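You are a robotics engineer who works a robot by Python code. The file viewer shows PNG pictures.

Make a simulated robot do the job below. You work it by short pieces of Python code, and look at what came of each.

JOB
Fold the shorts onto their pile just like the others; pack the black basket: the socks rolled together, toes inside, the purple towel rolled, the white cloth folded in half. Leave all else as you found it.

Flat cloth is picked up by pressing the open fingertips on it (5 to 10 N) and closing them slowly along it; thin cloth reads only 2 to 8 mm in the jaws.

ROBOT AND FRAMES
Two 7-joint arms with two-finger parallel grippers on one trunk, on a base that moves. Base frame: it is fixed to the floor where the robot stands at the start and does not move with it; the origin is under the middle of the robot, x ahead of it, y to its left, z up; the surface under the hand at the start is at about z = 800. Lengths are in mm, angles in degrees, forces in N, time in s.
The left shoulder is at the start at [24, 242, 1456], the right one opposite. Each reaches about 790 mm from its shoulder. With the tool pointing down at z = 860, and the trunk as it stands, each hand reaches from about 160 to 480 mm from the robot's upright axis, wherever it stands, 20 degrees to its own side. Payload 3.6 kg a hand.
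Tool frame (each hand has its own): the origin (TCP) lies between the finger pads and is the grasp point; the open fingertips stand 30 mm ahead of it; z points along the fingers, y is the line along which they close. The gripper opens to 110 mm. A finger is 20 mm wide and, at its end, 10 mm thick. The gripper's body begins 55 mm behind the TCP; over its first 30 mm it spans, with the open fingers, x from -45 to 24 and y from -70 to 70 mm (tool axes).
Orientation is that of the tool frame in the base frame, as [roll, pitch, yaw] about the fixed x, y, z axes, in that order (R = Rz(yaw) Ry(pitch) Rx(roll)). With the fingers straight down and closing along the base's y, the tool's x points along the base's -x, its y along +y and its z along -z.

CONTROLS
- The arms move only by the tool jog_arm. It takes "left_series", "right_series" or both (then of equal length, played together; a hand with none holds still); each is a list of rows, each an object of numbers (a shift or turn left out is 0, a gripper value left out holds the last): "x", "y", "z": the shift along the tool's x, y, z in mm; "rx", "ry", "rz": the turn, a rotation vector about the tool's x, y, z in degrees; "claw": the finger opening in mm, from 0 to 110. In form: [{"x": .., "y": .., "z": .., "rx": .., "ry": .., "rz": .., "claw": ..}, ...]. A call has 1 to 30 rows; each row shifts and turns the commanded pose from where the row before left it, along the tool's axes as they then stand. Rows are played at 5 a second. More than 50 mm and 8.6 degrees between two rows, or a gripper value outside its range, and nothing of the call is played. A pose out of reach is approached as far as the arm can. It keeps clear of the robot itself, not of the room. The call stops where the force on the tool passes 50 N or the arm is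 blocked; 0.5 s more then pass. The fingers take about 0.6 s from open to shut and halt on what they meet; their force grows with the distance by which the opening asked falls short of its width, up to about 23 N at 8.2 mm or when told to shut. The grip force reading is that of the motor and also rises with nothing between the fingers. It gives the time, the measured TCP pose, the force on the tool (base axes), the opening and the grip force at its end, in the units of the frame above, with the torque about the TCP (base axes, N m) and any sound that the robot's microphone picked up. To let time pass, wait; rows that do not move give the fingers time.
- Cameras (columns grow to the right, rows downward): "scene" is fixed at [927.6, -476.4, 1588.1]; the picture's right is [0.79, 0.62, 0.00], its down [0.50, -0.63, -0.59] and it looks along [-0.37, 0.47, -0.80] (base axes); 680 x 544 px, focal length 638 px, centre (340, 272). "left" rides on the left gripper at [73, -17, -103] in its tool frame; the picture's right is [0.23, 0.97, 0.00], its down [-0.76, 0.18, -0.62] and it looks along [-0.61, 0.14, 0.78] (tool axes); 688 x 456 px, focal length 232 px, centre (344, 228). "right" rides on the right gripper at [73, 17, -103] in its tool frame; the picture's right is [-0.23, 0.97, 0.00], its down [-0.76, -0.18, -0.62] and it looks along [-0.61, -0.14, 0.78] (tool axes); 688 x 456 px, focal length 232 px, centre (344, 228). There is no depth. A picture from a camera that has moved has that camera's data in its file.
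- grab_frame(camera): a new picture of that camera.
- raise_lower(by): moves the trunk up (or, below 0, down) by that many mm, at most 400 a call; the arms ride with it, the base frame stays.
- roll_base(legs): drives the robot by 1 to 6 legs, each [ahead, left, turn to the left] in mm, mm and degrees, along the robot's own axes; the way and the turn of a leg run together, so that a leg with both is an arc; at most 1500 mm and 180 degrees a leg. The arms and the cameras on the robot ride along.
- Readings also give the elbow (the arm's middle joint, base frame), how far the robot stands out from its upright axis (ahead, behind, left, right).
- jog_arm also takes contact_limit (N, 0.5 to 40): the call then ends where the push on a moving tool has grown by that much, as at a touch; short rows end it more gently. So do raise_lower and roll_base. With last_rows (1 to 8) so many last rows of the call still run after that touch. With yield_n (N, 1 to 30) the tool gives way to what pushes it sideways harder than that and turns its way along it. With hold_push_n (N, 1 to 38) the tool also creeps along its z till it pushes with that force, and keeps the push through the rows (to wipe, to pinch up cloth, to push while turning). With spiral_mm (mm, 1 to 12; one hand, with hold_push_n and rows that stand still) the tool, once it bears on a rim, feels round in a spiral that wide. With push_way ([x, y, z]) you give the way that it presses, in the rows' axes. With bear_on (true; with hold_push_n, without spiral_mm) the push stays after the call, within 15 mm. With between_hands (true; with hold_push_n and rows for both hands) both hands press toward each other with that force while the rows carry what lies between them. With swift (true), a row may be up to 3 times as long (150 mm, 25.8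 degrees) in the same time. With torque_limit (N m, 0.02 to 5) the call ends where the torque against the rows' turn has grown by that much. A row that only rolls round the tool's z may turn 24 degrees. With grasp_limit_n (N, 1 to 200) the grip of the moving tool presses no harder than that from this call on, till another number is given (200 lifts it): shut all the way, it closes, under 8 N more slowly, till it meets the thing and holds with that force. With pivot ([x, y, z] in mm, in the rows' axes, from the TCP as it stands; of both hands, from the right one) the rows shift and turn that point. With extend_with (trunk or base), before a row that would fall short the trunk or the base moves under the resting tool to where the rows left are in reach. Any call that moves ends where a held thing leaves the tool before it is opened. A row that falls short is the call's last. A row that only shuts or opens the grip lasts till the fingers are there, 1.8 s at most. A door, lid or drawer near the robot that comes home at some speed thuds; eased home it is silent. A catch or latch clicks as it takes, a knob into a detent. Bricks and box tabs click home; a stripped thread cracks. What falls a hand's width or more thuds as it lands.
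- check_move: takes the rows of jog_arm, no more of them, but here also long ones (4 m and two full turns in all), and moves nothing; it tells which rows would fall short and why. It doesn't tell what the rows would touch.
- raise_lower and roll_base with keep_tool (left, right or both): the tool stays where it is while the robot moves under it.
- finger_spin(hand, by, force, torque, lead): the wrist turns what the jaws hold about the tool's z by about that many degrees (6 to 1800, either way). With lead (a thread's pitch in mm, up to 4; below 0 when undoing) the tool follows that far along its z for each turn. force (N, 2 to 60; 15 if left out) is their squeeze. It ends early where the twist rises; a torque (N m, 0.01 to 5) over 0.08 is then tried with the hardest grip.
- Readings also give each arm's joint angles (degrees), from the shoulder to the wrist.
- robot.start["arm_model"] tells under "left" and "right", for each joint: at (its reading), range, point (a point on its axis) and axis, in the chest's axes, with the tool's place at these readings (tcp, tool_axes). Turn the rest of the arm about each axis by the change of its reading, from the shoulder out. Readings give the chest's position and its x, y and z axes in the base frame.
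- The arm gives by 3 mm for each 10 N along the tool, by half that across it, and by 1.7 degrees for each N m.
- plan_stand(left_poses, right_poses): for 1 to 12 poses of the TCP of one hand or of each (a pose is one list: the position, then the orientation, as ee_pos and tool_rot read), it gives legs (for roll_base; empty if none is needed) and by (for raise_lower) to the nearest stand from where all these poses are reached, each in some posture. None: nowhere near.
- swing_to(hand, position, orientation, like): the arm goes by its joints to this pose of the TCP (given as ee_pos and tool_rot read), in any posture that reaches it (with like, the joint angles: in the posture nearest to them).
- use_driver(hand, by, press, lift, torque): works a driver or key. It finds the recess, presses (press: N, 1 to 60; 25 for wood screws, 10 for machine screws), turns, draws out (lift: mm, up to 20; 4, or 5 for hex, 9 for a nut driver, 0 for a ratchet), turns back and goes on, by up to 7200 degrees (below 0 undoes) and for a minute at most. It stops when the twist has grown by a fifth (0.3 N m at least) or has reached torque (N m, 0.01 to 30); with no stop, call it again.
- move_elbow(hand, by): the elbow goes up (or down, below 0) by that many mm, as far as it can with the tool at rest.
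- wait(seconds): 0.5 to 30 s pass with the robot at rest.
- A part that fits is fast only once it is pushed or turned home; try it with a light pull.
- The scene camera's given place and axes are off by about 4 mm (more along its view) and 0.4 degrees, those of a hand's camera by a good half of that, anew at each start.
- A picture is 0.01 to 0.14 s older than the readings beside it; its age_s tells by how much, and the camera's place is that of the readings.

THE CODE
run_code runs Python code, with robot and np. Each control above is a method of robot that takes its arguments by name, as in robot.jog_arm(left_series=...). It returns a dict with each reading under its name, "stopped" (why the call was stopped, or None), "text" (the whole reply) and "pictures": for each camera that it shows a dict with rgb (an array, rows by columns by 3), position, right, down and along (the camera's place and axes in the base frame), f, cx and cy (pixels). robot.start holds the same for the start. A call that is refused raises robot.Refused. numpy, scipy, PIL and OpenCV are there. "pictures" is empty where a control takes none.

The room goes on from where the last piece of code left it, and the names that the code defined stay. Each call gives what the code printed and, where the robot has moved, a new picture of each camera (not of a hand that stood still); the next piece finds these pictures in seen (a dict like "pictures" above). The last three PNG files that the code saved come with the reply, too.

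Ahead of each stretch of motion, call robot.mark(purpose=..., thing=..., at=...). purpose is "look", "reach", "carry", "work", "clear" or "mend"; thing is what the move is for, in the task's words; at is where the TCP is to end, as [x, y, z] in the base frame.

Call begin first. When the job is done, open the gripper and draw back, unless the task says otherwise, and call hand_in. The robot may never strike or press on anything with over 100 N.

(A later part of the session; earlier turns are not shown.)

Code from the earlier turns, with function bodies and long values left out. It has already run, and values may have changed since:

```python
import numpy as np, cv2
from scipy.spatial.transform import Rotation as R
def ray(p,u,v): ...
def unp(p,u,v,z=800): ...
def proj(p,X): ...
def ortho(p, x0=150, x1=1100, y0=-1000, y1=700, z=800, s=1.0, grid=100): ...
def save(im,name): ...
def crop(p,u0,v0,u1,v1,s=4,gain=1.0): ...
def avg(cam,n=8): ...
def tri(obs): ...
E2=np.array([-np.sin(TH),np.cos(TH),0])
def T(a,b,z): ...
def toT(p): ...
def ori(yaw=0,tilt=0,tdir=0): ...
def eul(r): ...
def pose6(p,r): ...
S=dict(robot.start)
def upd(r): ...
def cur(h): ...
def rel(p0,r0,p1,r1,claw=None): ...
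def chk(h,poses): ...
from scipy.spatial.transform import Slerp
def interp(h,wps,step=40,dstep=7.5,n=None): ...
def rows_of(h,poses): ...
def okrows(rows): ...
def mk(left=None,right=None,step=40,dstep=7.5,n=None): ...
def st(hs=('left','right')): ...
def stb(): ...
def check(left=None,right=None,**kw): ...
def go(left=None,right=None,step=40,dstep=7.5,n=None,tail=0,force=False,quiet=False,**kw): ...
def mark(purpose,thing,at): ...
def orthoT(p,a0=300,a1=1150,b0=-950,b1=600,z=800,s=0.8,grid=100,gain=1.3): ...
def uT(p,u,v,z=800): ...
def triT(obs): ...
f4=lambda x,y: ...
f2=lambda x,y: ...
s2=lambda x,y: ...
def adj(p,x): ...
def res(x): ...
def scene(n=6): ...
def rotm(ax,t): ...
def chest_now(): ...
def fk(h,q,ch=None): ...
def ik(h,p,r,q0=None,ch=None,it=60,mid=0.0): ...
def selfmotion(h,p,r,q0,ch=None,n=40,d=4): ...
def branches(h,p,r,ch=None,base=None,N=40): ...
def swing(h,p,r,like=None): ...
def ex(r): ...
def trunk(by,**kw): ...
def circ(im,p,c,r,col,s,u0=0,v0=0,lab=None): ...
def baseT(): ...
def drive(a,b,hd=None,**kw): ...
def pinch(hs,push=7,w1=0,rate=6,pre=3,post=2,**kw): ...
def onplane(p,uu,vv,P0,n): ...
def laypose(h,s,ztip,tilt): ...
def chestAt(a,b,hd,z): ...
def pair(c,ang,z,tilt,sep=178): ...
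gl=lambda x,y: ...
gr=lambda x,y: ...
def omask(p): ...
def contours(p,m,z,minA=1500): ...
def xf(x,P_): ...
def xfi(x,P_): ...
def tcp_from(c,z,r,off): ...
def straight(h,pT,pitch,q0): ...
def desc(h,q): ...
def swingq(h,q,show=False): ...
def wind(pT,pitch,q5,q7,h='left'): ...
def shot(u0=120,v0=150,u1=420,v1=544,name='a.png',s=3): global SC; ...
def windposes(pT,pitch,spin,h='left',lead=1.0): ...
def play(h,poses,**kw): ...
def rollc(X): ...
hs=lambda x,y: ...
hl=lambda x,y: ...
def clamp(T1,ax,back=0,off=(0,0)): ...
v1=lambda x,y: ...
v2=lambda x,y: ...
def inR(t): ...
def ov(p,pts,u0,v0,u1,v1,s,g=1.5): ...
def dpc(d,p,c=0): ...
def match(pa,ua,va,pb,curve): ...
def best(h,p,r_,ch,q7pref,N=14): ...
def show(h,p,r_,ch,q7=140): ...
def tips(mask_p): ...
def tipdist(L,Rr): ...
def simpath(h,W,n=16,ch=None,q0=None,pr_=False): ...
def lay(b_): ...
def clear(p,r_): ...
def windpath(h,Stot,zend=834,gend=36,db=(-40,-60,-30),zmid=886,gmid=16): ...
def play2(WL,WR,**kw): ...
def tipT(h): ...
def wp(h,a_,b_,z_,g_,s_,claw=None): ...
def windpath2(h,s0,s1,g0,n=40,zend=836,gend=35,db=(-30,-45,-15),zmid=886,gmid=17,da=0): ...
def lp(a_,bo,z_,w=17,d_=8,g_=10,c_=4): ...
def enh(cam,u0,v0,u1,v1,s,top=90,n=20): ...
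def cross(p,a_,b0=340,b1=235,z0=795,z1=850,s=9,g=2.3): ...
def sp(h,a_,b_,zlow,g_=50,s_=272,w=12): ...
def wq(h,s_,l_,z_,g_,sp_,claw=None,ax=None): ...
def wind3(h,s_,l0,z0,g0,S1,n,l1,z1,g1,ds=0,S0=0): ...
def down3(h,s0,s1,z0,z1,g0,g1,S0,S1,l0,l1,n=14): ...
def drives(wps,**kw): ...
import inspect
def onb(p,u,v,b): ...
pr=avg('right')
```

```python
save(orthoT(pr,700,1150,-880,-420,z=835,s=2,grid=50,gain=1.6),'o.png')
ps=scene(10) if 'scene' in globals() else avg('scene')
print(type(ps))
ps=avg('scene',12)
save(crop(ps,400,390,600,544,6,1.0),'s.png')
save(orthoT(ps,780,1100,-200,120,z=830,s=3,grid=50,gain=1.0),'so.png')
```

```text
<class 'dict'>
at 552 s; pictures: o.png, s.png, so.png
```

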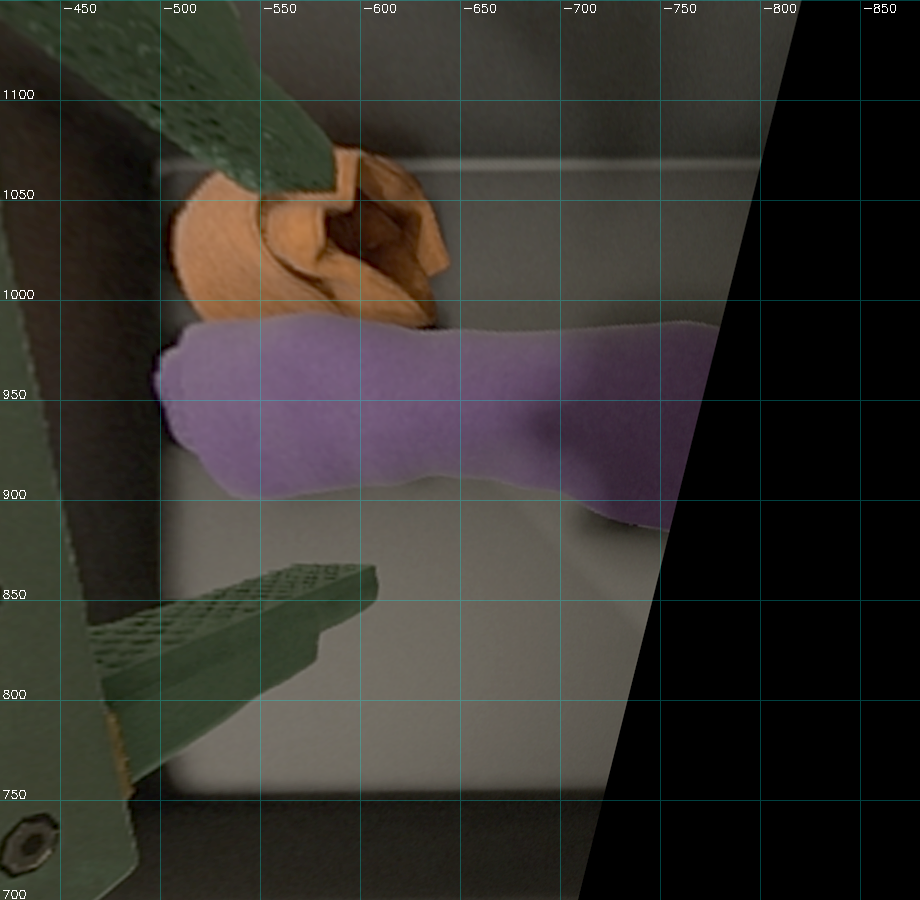

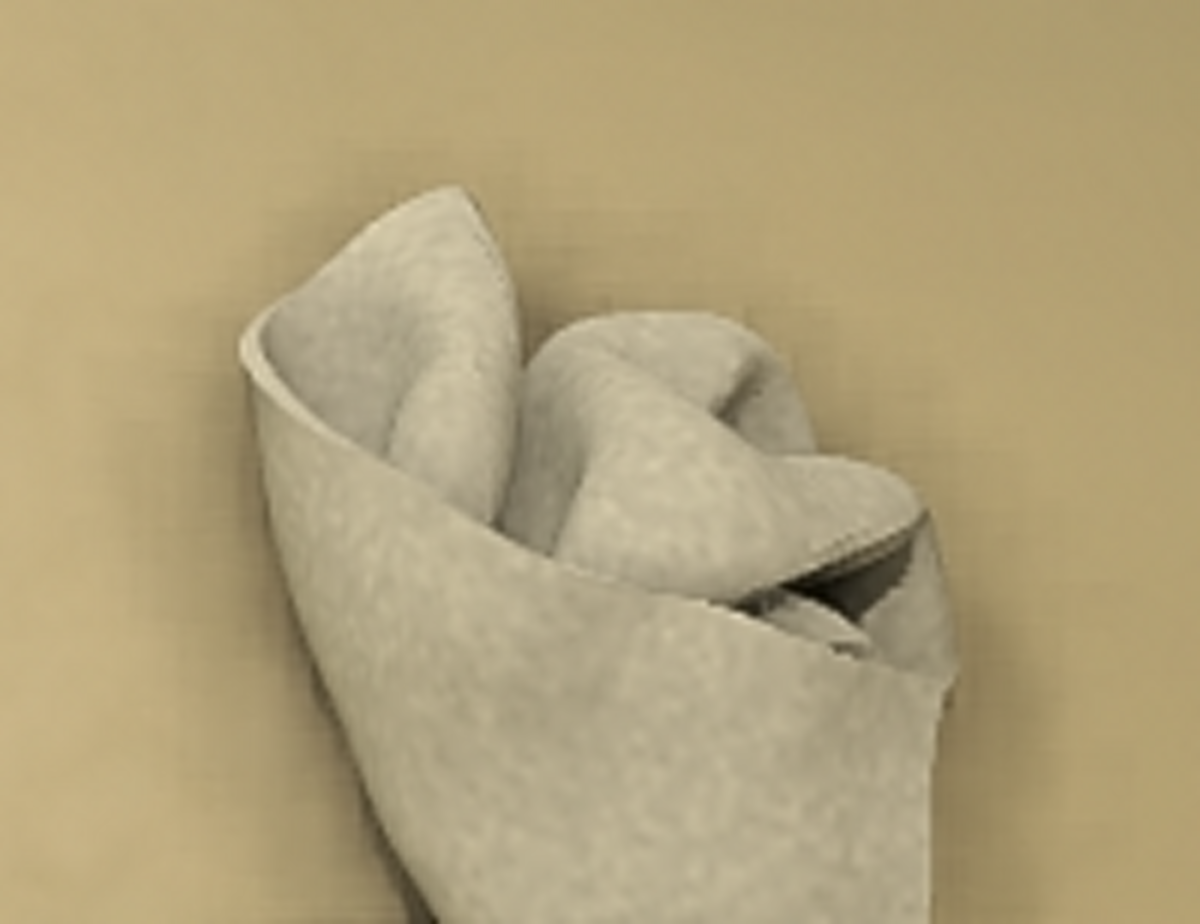

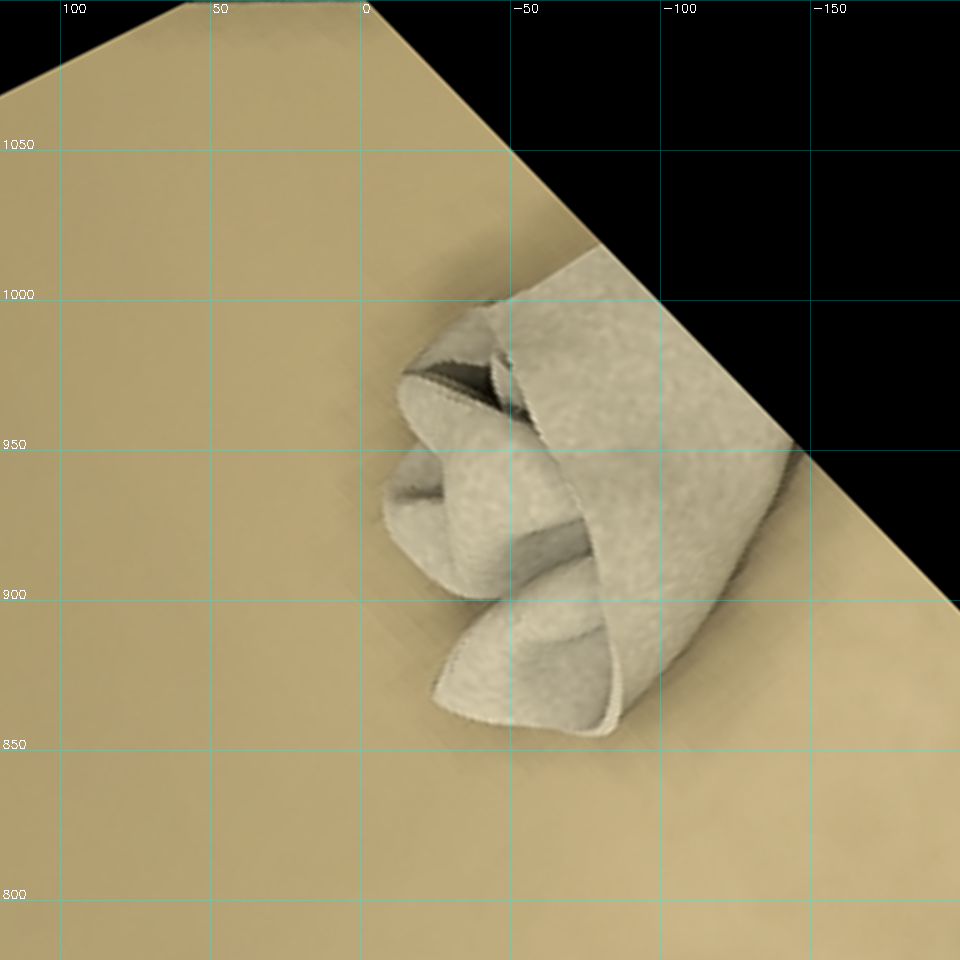

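```python
for bb in (-60,0,50):
    ch=chestAt(243,bb,34.6,1296)
    print('base b',bb)
    for nm,p,r_ in [('view',T(780,-90,960),dpc(20,-45,0)),('C2',T(868,-35,845),dpc(20,-45,0)),('C1',T(985,-50,860),dpc(10,-35,0))]:
        print(' ',nm); show('right',p,r_,ch,120)
```

```text
base b -60
  view
    right none
  C2
    right [19, -19, 35, 87, 8, -55, 170] elb [ 455. -105. 1010.] wr [742. -81. 979.]
    right [19, -19, 35, 87, 8, -55, 170] elb [ 455. -105. 1010.] wr [742. -81. 979.]
    right [19, -19, 35, 87, 8, -55, 170] elb [ 455. -105. 1010.] wr [742. -81. 979.]
  C1
    right [39, -12, 54, 61, -5, -29, 159] elb [ 555.  -85. 1053.] wr [832. -77. 969.]
    right [36, -10, 45, 61, -7, -30, 170] elb [ 553. -102. 1043.] wr [832. -77. 969.]
    right [73, 36, -125, 61, 19, -46, -41] elb [ 713. -229. 1185.] wr [832. -77. 969.]
base b 0
  view
    right none
  C2
    right [14, -13, 37, 92, 19, -59, 168] elb [453. -82. 996.] wr [742. -81. 979.]
    right [13, -12, 35, 92, 19, -59, 170] elb [453. -90. 994.] wr [742. -81. 979.]
    right [13, -12, 35, 92, 19, -59, 170] elb [453. -90. 994.] wr [742. -81. 979.]
  C1
    right [34, -8, 51, 67, 9, -36, 156] elb [ 550.  -58. 1034.] wr [832. -77. 969.]
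    right [29, -3, 40, 67, 7, -36, 170] elb [ 547.  -86. 1022.] wr [832. -77. 969.]
    right [73, 45, -126, 67, 11, -44, -37] elb [ 713. -215. 1194.] wr [832. -77. 969.]
base b 50
  view
    right [9, -21, 52, 130, 43, -98, 169] elb [405. -24. 997.] wr [ 654. -136. 1094.]
    right [8, -20, 51, 130, 43, -98, 170] elb [403. -30. 996.] wr [ 654. -136. 1094.]
    right [8, -20, 50, 130, 43, -98, 170] elb [403. -31. 995.] wr [ 654. -136. 1094.]
  C2
    right [11, -9, 39, 94, 27, -63, 166] elb [453. -62. 989.] wr [742. -81. 979.]
    right [9, -6, 35, 94, 27, -62, 170] elb [452. -79. 986.] wr [742. -81. 979.]
    right [9, -6, 35, 94, 27, -62, 170] elb [453. -80. 986.] wr [742. -81. 979.]
  C1
    right [30, -3, 51, 69, 18, -41, 154] elb [ 550.  -38. 1023.] wr [832. -77. 969.]
    right [24, 3, 37, 69, 17, -39, 170] elb [ 546.  -77. 1011.] wr [832. -77. 969.]
    right [72, 51, -126, 69, 3, -42, -34] elb [ 708. -200. 1200.] wr [832. -77. 969.]
at 552 s; pictures: none, as the robot has not moved
```

```python
ch=chestAt(243,-20,34.6,1296)
for nm,p,r_ in [('view',T(830,-130,960),dpc(55,-50,0)),('view2',T(840,-140,960),dpc(55,-50,30)),('view3',T(850,-160,960),dpc(60,-55,20)),('C2',T(868,-35,845),dpc(55,-50,0)),('C1',T(985,-50,860),dpc(25,-40,0))]:
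    print(' ',nm); show('right',p,r_,ch,110)
```

```text
view
    right [9, 7, 40, 110, 75, -117, 170] elb [ 495. -208.  991.] wr [ 760. -230. 1106.]
    right [9, 7, 39, 110, 75, -117, 170] elb [ 495. -209.  991.] wr [ 760. -230. 1106.]
    right [9, 7, 39, 110, 75, -117, 170] elb [ 495. -209.  991.] wr [ 760. -230. 1106.]
  view2
    right [46, -13, 77, 108, 49, -139, 169] elb [ 569.  -35. 1068.] wr [ 770. -240. 1106.]
    right [45, -13, 77, 108, 50, -139, 170] elb [ 568.  -37. 1066.] wr [ 770. -240. 1106.]
    right [45, -13, 77, 108, 50, -139, 170] elb [ 568.  -37. 1066.] wr [ 770. -240. 1106.]
  view3
    right [40, -6, 68, 103, 59, -146, 170] elb [ 575.  -80. 1047.] wr [ 796. -254. 1116.]
    right [-44, 105, 2, 103, 121, -9, 170] elb [ 658. -392. 1330.] wr [ 795. -254. 1116.]
    right [-44, 105, 2, 103, 121, -9, 170] elb [ 658. -392. 1330.] wr [ 796. -254. 1116.]
  C2
    right [12, 10, 19, 83, 56, -76, 156] elb [ 517. -205.  997.] wr [ 798. -135.  991.]
    right [10, 31, -6, 83, 63, -58, 170] elb [ 557. -290. 1031.] wr [ 798. -135.  991.]
    right [10, 31, -6, 83, 63, -58, 170] elb [ 557. -290. 1031.] wr [ 798. -135.  990.]
  C1
    right [30, 3, 35, 64, 27, -49, 157] elb [ 568. -127. 1026.] wr [ 853. -111.  982.]
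    right [26, 10, 22, 64, 30, -47, 170] elb [ 571. -165. 1022.] wr [ 853. -112.  982.]
    right [26, 10, 21, 64, 30, -46, 170] elb [ 572. -166. 1022.] wr [ 853. -111.  982.]
at 552 s; pictures: none, as the robot has not moved
```

```python
q0=np.array(S['right_joint angles'],float)
def track(h,p0,r0,W,ch,q0,n=10,pr_=True):
    q=np.array(q0,float); em=0
    for (p1,r1) in W:
        sl=Slerp([0,1],R.concatenate([r0,r1]))
        for t in np.linspace(0,1,n+1)[1:]:
            q,err,pts=ik(h,p0+(p1-p0)*t,sl(t),q,ch); em=max(em,err)
        if pr_: print('   ',round(em,1),np.round(q).astype(int).tolist(),'elb',toT(pts[3]).round())
        p0,r0=p1,r1
    return q
p0,r0=cur('right'); p0=p0+360*E2
for W in ([(T(860,-170,970),dpc(60,-55,60)),(T(868,-35,845),dpc(55,-50,60))],[(T(860,-170,970),dpc(60,-55,30)),(T(868,-35,845),dpc(55,-50,30))],[(T(900,-170,970),dpc(45,-55,45)),(T(985,-50,860),dpc(25,-40,45))]):
    track('right',p0,r0,W,ch,q0); print()
```

```text
0.1 [19, 88, -45, 101, 104, -31, -134] elb [ 619. -432. 1271.]
    0.1 [25, 53, -47, 83, 64, -33, -111] elb [ 630. -336. 1113.]

    0.2 [18, 88, -45, 101, 104, -31, -164] elb [ 619. -432. 1271.]
    0.2 [24, 53, -46, 83, 64, -33, -141] elb [ 629. -336. 1112.]

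    0.1 [20, 82, -41, 97, 85, -37, -121] elb [ 625. -422. 1244.]
    0.1 [29, 40, -34, 64, 30, -32, -93] elb [ 633. -272. 1079.]
at 552 s; pictures: none, as the robot has not moved
```

```python
mark('reach','white cloth',T(860,-170,970))
drive(243,-20)
pa=avg('right')
r=go(right=[(T(865,-170,975),dpc(60,-55,40),50)],tail=1)
pb=avg('right'); ps=avg('scene')
save(crop(pa,0,0,688,300,2,1.2),'a.png'); save(crop(pb,0,0,688,300,2,1.2),'b.png')
```

```text
left T [574.4 127.6 917.7] z [ 0.41 -0.75 -0.52] y [ 0.42 -0.35  0.84] w 24.7 g 0.1 F [ 0.1 -0.4  0.4] q [38, 23, -68, 94, 97, -50, -120] elb [ 234.  387. 1053.]
right T [ 901.9 -296.1 1010.7] z [ 0.21 -0.   -0.98] y [-0.98  0.   -0.21] w 80.2 g 0.1 F [ 0.4 -0.2  0.9] q [26, 87, -36, 88, 102, -78, -31] elb [ 616. -428. 1272.]
base [243.8 -13.7   0. ] hd 34.0 chest [ 262.   -0. 1296.] bow 3.9 trunk [-409.0, 354.0] out [460.0, 310.0, 410.0, 670.0] t 554.8
["right joints allow a turn about the tool's z of: [330.0, -10.0]"]
right T [ 864.8 -170.8  975.5] z [ 0.28  0.5  -0.82] y [ 0.4  -0.84 -0.37] w 50.2 g 0.0 F [-0.3  0.5  1. ] q [19, 87, -42, 99, 107, -35, -157] elb [ 612. -431. 1263.]
at 558 s; pictures: scene, right, left, a.png, b.png
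```

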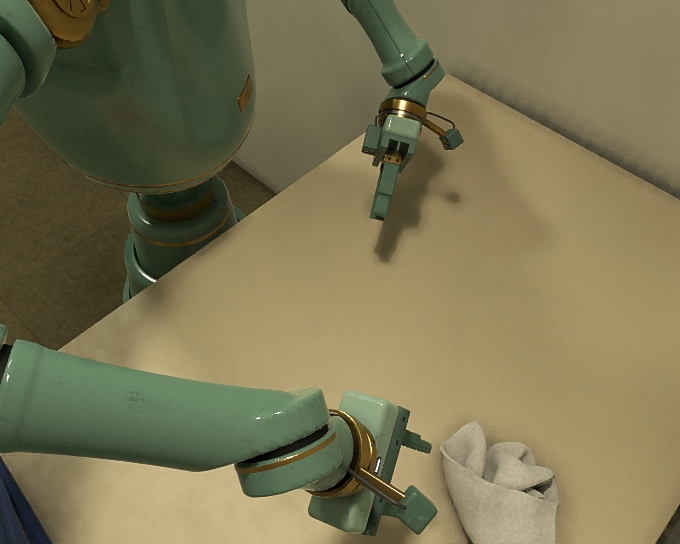

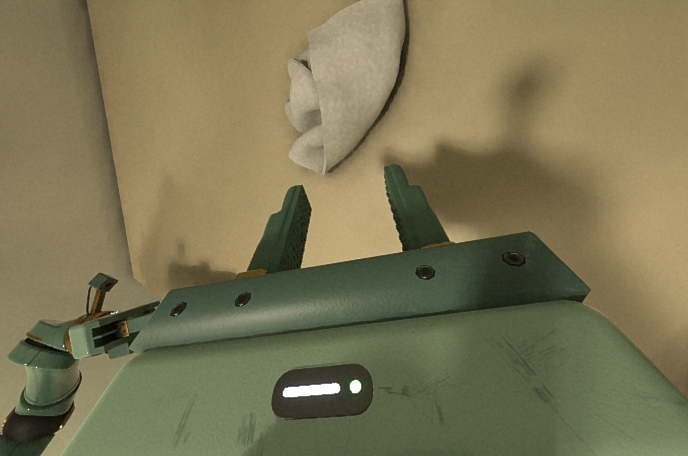

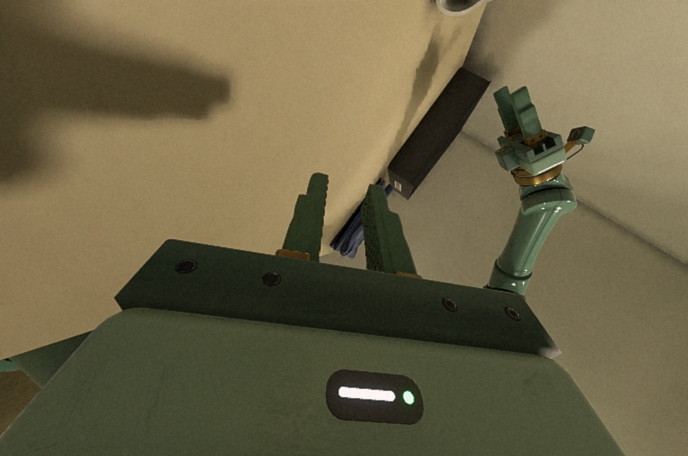

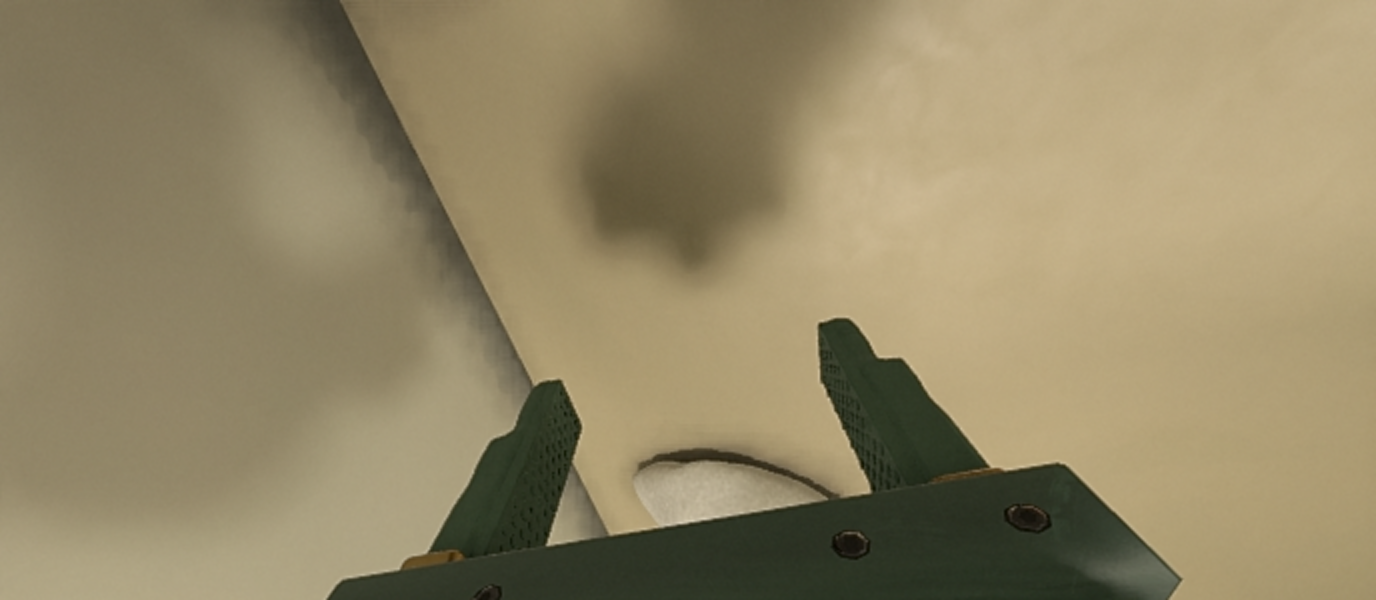

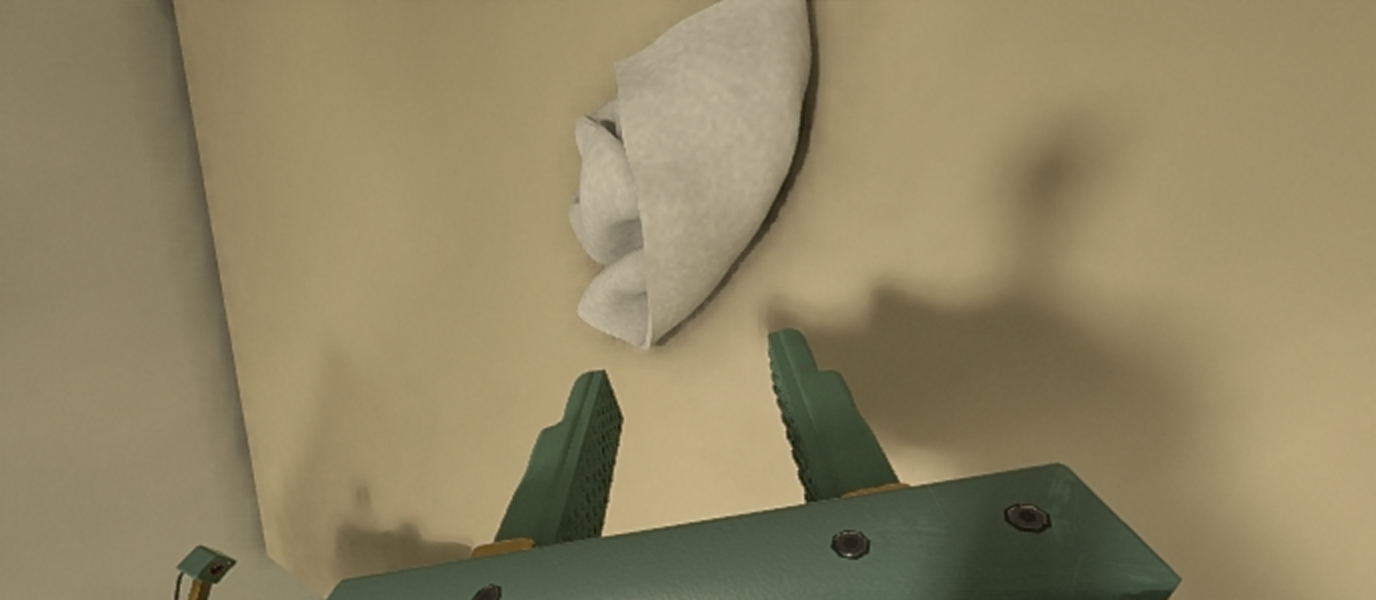

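```python
save(crop(pb,270,0,420,185,6,1.0),'b.png')
pl=avg('left'); save(crop(pl,420,0,520,40,10,1.0),'l.png')
print('C1',triT([(ps,400+950/6,390+683/6),(pb,616/2,63/2)]))
print('C2',triT([(ps,400+458/6,390+186/6),(pb,578/2,312/2)]))
print('bend',triT([(ps,400+242/6,390+345/6),(pb,650/2,347/2)]))
```

```text
C1 (array([992.6, -52.1, 868.5]), [[-0.8, -6.1], [5.5, -4.7]])
C2 (array([873.8, -45.8, 876.2]), [[-0.3, -0.2], [0.1, -0.4]])
bend (array([ 869.7, -111.1,  903.3]), [[1.2, 0.8], [-0.1, 1.7]])
at 558 s; pictures: b.png, l.png
```

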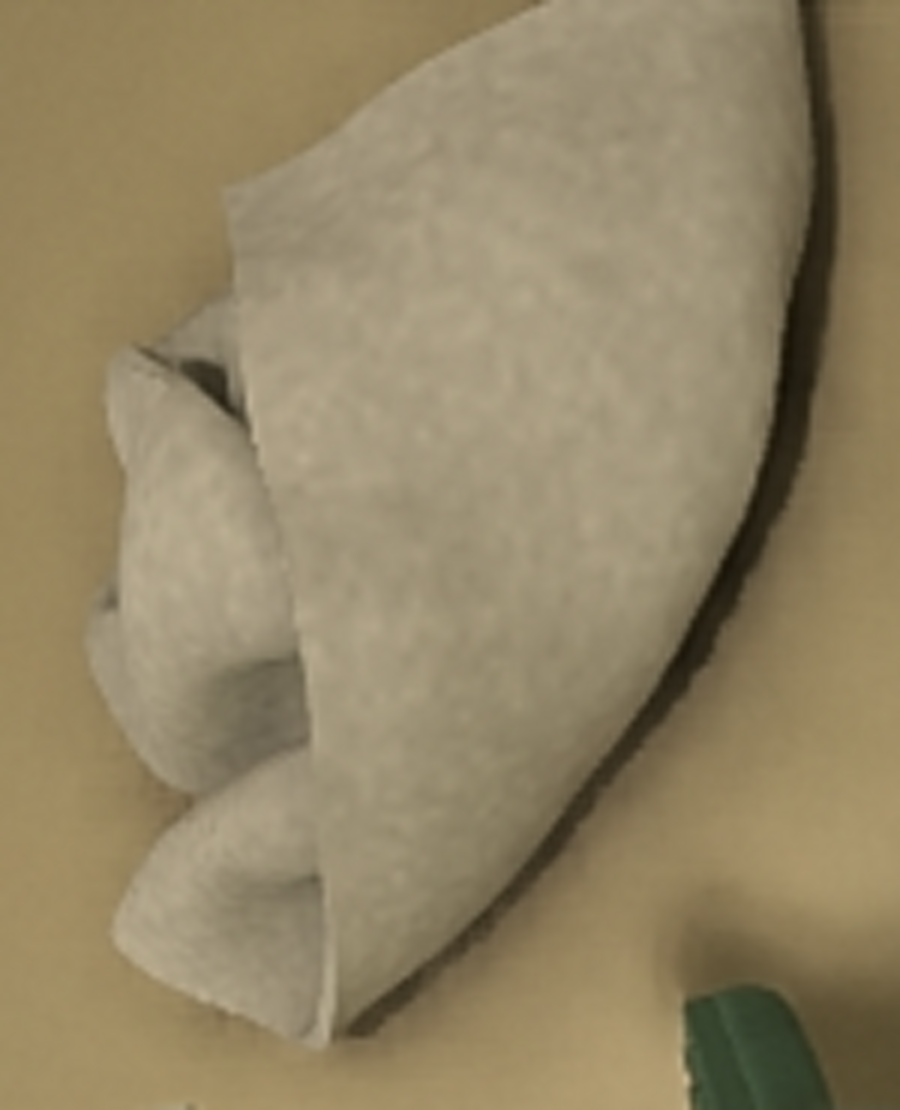

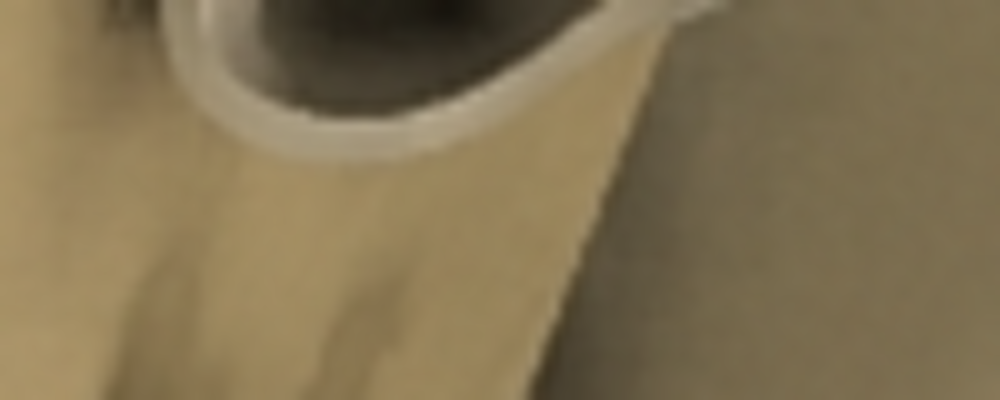

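```python
print(desc('left',S['left_joint angles']))
W=[(T(690,125,905),dpc(-12,-22,-75),50)]
print(check(left=W)); print(simpath('left',W,n=6,pr_=True))
```

```text
[38, 23, -68, 94, 97, -50, -120] tcp [574. 127. 918.] elb [ 235.  387. 1053.] dir -62 pitch -31 cam -102 px [379. 200.]
every row is in reach
   0.1 [36, 21, -68, 94, 84, -43, -115] tcp [594. 127. 916.] elb [ 235.  378. 1047.] dir -53 pitch -31 cam -97 px [389. 209.]
   0.1 [34, 19, -67, 94, 69, -39, -107] tcp [613. 127. 913.] elb [ 235.  364. 1037.] dir -44 pitch -31 cam -92 px [399. 217.]
   0.0 [30, 15, -63, 92, 54, -37, -101] tcp [632. 126. 911.] elb [ 234.  340. 1024.] dir -36 pitch -29 cam -87 px [409. 225.]
   0.0 [25, 10, -58, 90, 40, -35, -97] tcp [651. 126. 909.] elb [ 231.  306. 1010.] dir -27 pitch -27 cam -83 px [419. 234.]
   0.1 [20, 4, -53, 86, 26, -33, -96] tcp [671. 125. 907.] elb [232. 267. 999.] dir -20 pitch -25 cam -79 px [429. 243.]
   0.1 [16, -4, -47, 81, 11, -28, -96] tcp [690. 125. 905.] elb [236. 223. 996.] dir -12 pitch -22 cam -75 px [439. 252.]
(np.float64(0.12366465816711067), array([ 15.80055762,  -3.60251527, -46.96472001,  81.15900854,
        11.12625173, -27.72534458, -95.60399642]))
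at 558 s; pictures: scene
```

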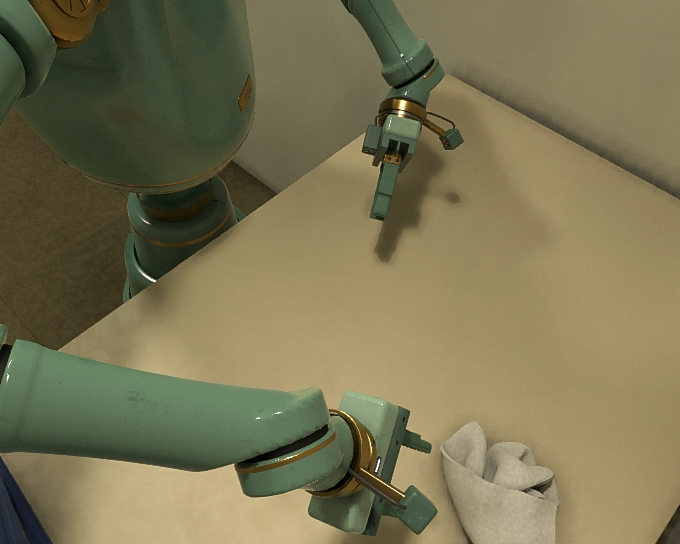

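```python
st()
mark('reach','white cloth',T(750,110,905))
r=go(left=[(T(750,110,905),dpc(-22,-22,-80),50)],tail=1)
pl=avg('left'); ps=avg('scene')
save(crop(pl,0,0,688,300,2,1.2),'l.png')
```

```text
left T [574.5 127.3 917.7] z [ 0.41 -0.75 -0.52] y [ 0.42 -0.35  0.84] w 24.7 g 0.1 F [-0.1 -0.3  0.3] q [38, 23, -68, 94, 97, -50, -120] elb [ 235.  387. 1053.]
right T [ 864.8 -170.8  975.5] z [ 0.28  0.5  -0.82] y [ 0.4  -0.84 -0.37] w 50.2 g 0.0 F [-0.3  0.5  1. ] q [19, 87, -42, 99, 107, -35, -157] elb [ 612. -431. 1263.]
["left joints allow a turn about the tool's z of: [240.0, -20.0]"]
left T [750.5 110.5 905.2] z [ 0.86 -0.35 -0.37] y [ 0.27 -0.3   0.91] w 49.7 g 0.1 F [0.2 0.  0.5] q [33, -7, -56, 61, 41, -19, -112] elb [ 313.  252. 1035.]
at 560 s; pictures: scene, left, l.png
```

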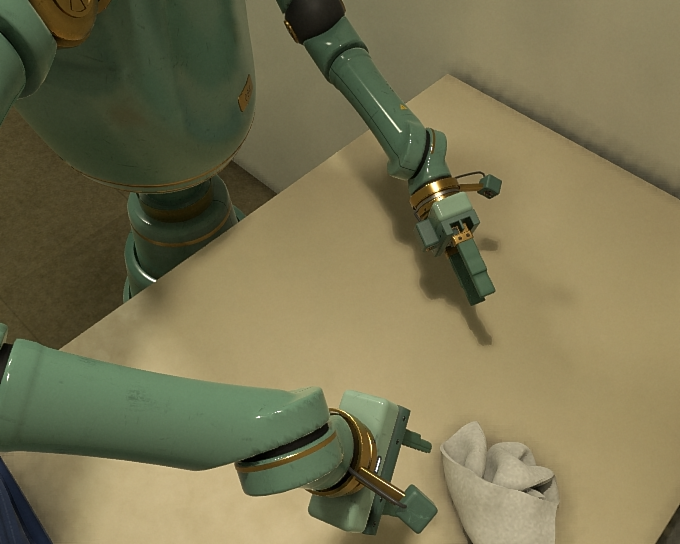

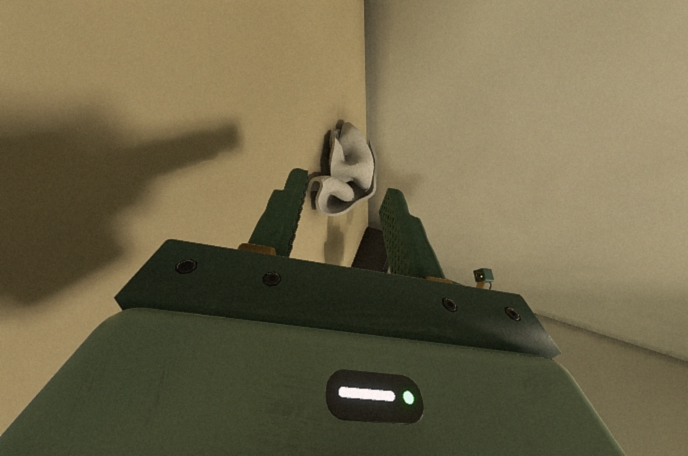

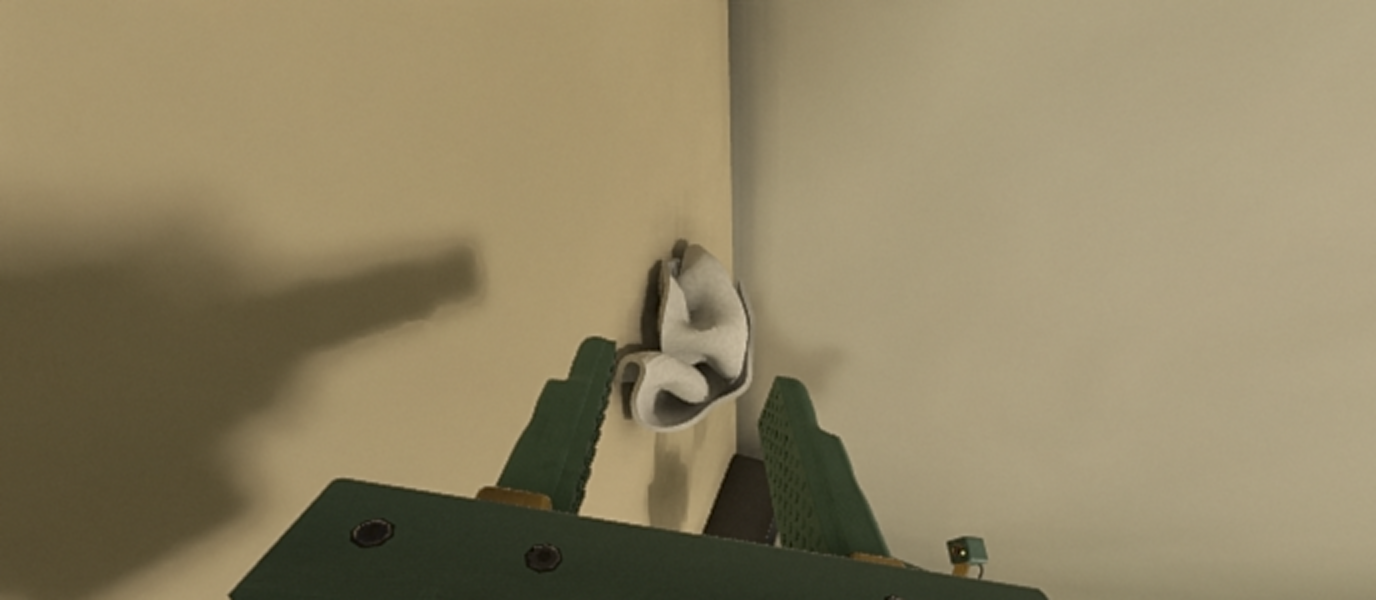

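```python
pl=avg('left',20)
im=crop(pl,295,110,395,225,10,1.3); save(np.ascontiguousarray(np.rot90(im,1)),'l.png'); save(im,'l2.png')
print('C1',triT([(ps,400+950/6,390+683/6),(pb,270+228/6,190/6),(pl,740/2,283/2)]))
print('C2',triT([(ps,400+458/6,390+186/6),(pb,578/2,312/2),(pl,640/2,362/2)]))
```

```text
C1 (array([995.7, -38.9, 843.5]), [[1.9, -5.8], [9.3, 3.3], [2.5, -1.3]])
C2 (array([864.9,  -8.2, 816.3]), [[3.9, -5.6], [6.9, 1.4], [1.9, 0.3]])
at 560 s; pictures: l.png, l2.png
```

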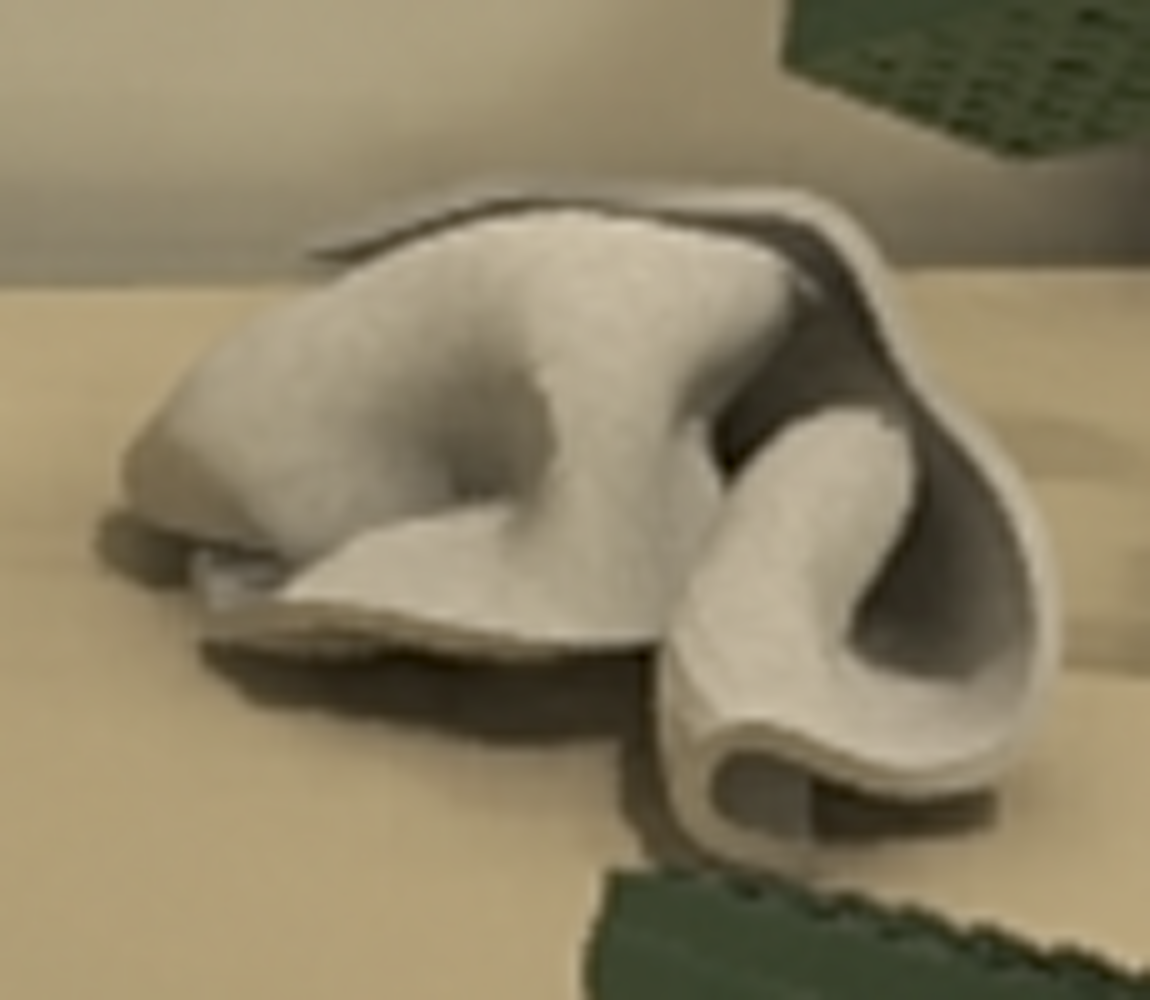

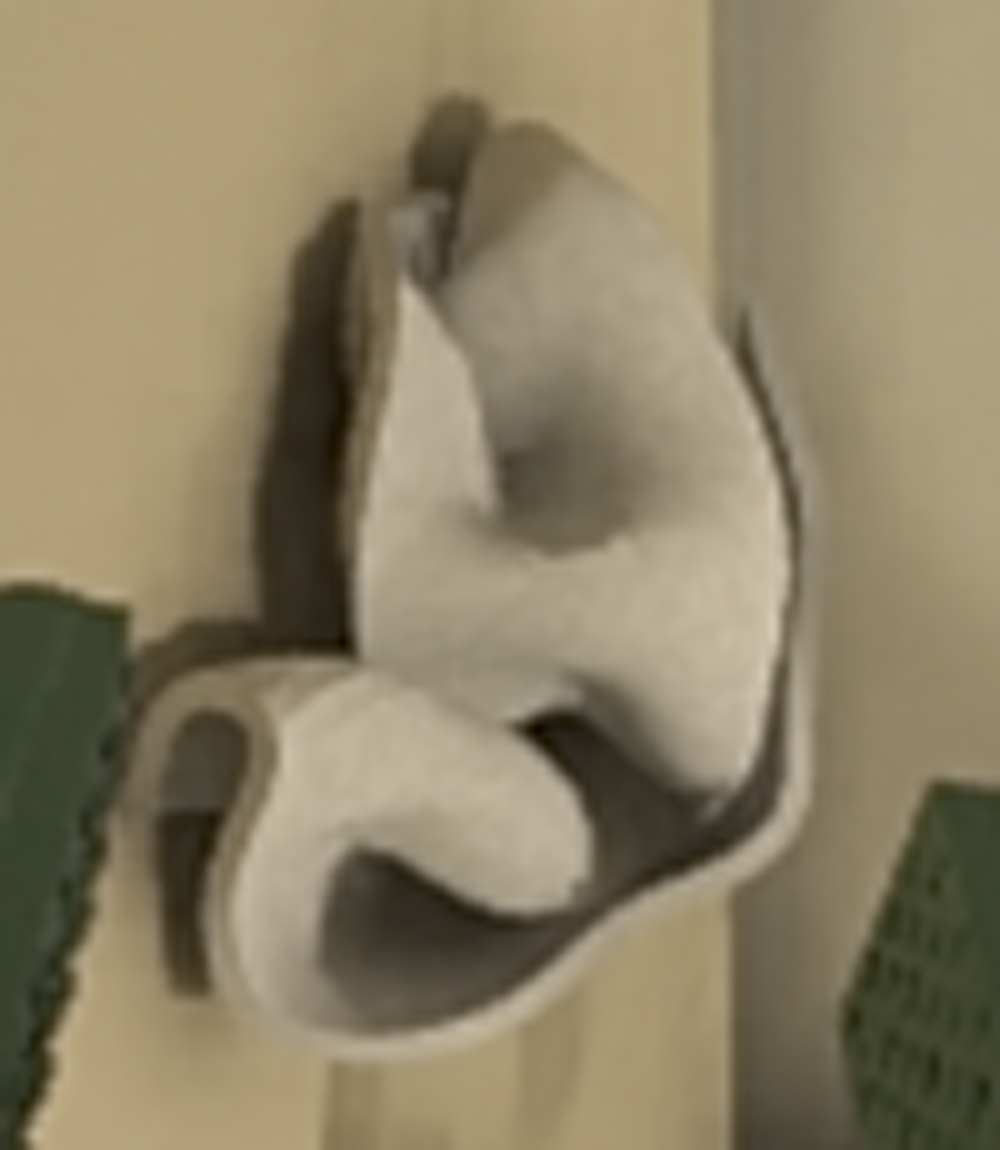

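```python
for z in (812,):
    a=orthoT(ps,820,940,-100,30,z=z,s=6,grid=20,gain=1.0); b=orthoT(pb,820,940,-100,30,z=z,s=6,grid=20,gain=1.1)
    save(np.hstack([a,b]),'o.png')
print('tip l',uT(pl,295+270/10,110+720/10,820),uT(pl,295+270/10,110+720/10,816),'corner',uT(pl,295+130/10,110+815/10,800))
print(triT([(ps,400+458/6,390+186/6),(pl,295+255/10,110+705/10)]),triT([(pb,578/2,312/2),(pl,295+255/10,110+705/10)]))
for tl in (0,6):
    W=[(T(868,-60,930),ori(140,15,40)),(T(868,-24,880),ori(135,tl,20)),(T(868,-24,834),ori(135,tl,20))]
    print(check(right=W)); print(simpath('right',W,n=12))
```

```text
tip l [859.5  -2.7 820. ] [865.3 -10.  816. ] corner [851.1 -18.8 800. ]
(array([867.1, -14. , 811.2]), [[1.9, 0.2], [-0.7, 1.7]]) (array([8.624e+02, 1.000e-01, 8.187e+02]), [[0.9, 1.8], [1.1, -1.8]])
every row is in reach
(np.float64(0.16785884806277246), array([ 47.6029194 ,  35.28589913, -53.48840495,  57.2936555 ,
        82.68591873, -89.63228626, -60.21245138]))
every row is in reach
(np.float64(0.08703596524526991), array([ 44.19494238,  38.25276284, -52.85551036,  64.82499937,
        76.56879167, -84.18382504, -57.52634252]))
at 560 s; pictures: scene, o.png
```

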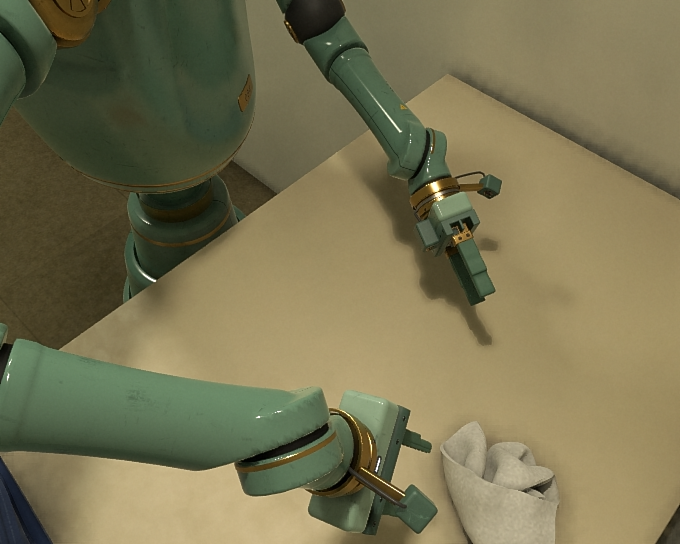

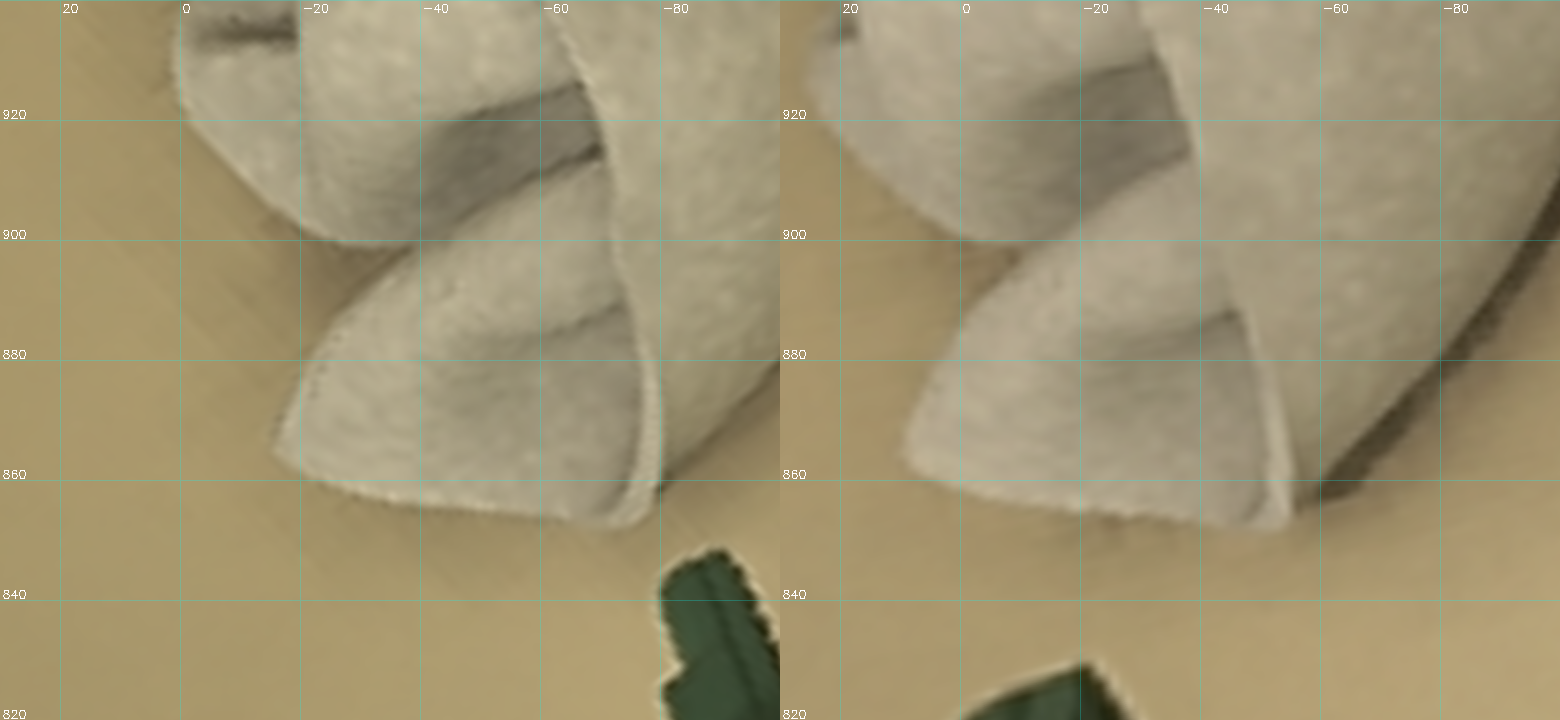

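```python
ps=avg('scene',10)
def fingerpts(h):
    p,r_=cur(h); w=S[h+'_width']; M=r_.as_matrix(); o=[]
    for sy in (-1,1):
        for x in (-10,10):
            for y in (w/2,w/2+10): o.append(p+M@np.array([x,sy*y,30]))
    return np.array(o)
ims=[]
for h,(u0,v0) in (('left',(445,250)),('right',(380,410))):
    im=crop(ps,u0,v0,u0+70,v0+70,10,1.3).copy()
    u,v,_=proj(ps,fingerpts(h))
    for x,y in zip(u,v): cv2.circle(im,(int((x-u0+0.5)*10),int((y-v0+0.5)*10)),4,(255,0,0),-1)
    ims.append(im)
save(np.hstack(ims),'o.png')
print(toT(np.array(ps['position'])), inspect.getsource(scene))
```

```text
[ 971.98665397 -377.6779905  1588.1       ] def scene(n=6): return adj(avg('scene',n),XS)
at 560 s; pictures: o.png
```

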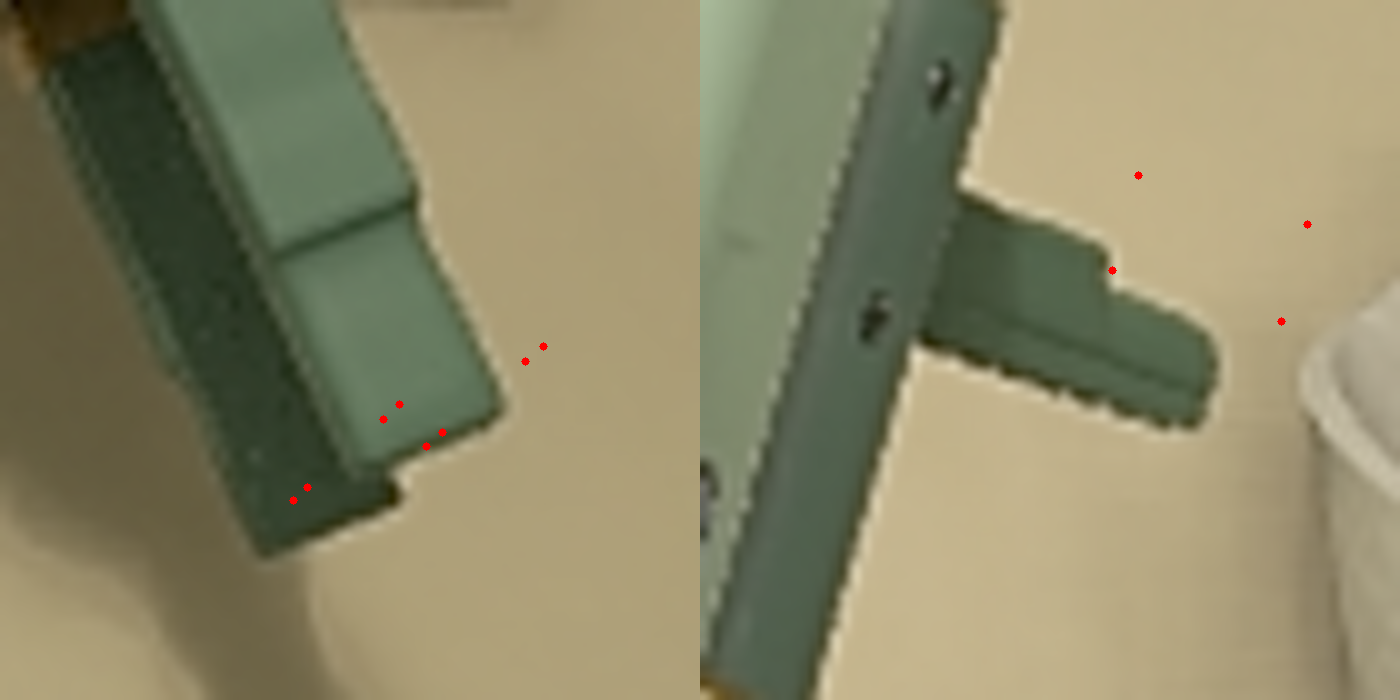

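```python
ps=scene(10)
ims=[]
for h,(u0,v0) in (('left',(445,250)),('right',(380,410))):
    im=crop(ps,u0,v0,u0+70,v0+70,10,1.3).copy()
    u,v,_=proj(ps,fingerpts(h))
    for x,y in zip(u,v): cv2.circle(im,(int((x-u0+0.5)*10),int((y-v0+0.5)*10)),4,(255,0,0),-1)
    ims.append(im)
save(np.hstack(ims),'o.png')
print(triT([(ps,400+458/6,390+186/6),(pb,578/2,312/2),(pl,295+255/10,110+705/10)]))
print('C1',triT([(ps,400+950/6,390+683/6),(pb,270+228/6,190/6),(pl,295+742/10,110+303/10)]))
```

```text
(array([863.4,   1.5, 818.8]), [[-2.5, -0.0], [0.2, 0.9], [1.4, -3.1]])
C1 (array([994.7, -29. , 844.1]), [[-5.3, 1.7], [1.1, 4.0], [3.6, -4.8]])
at 560 s; pictures: o.png
```

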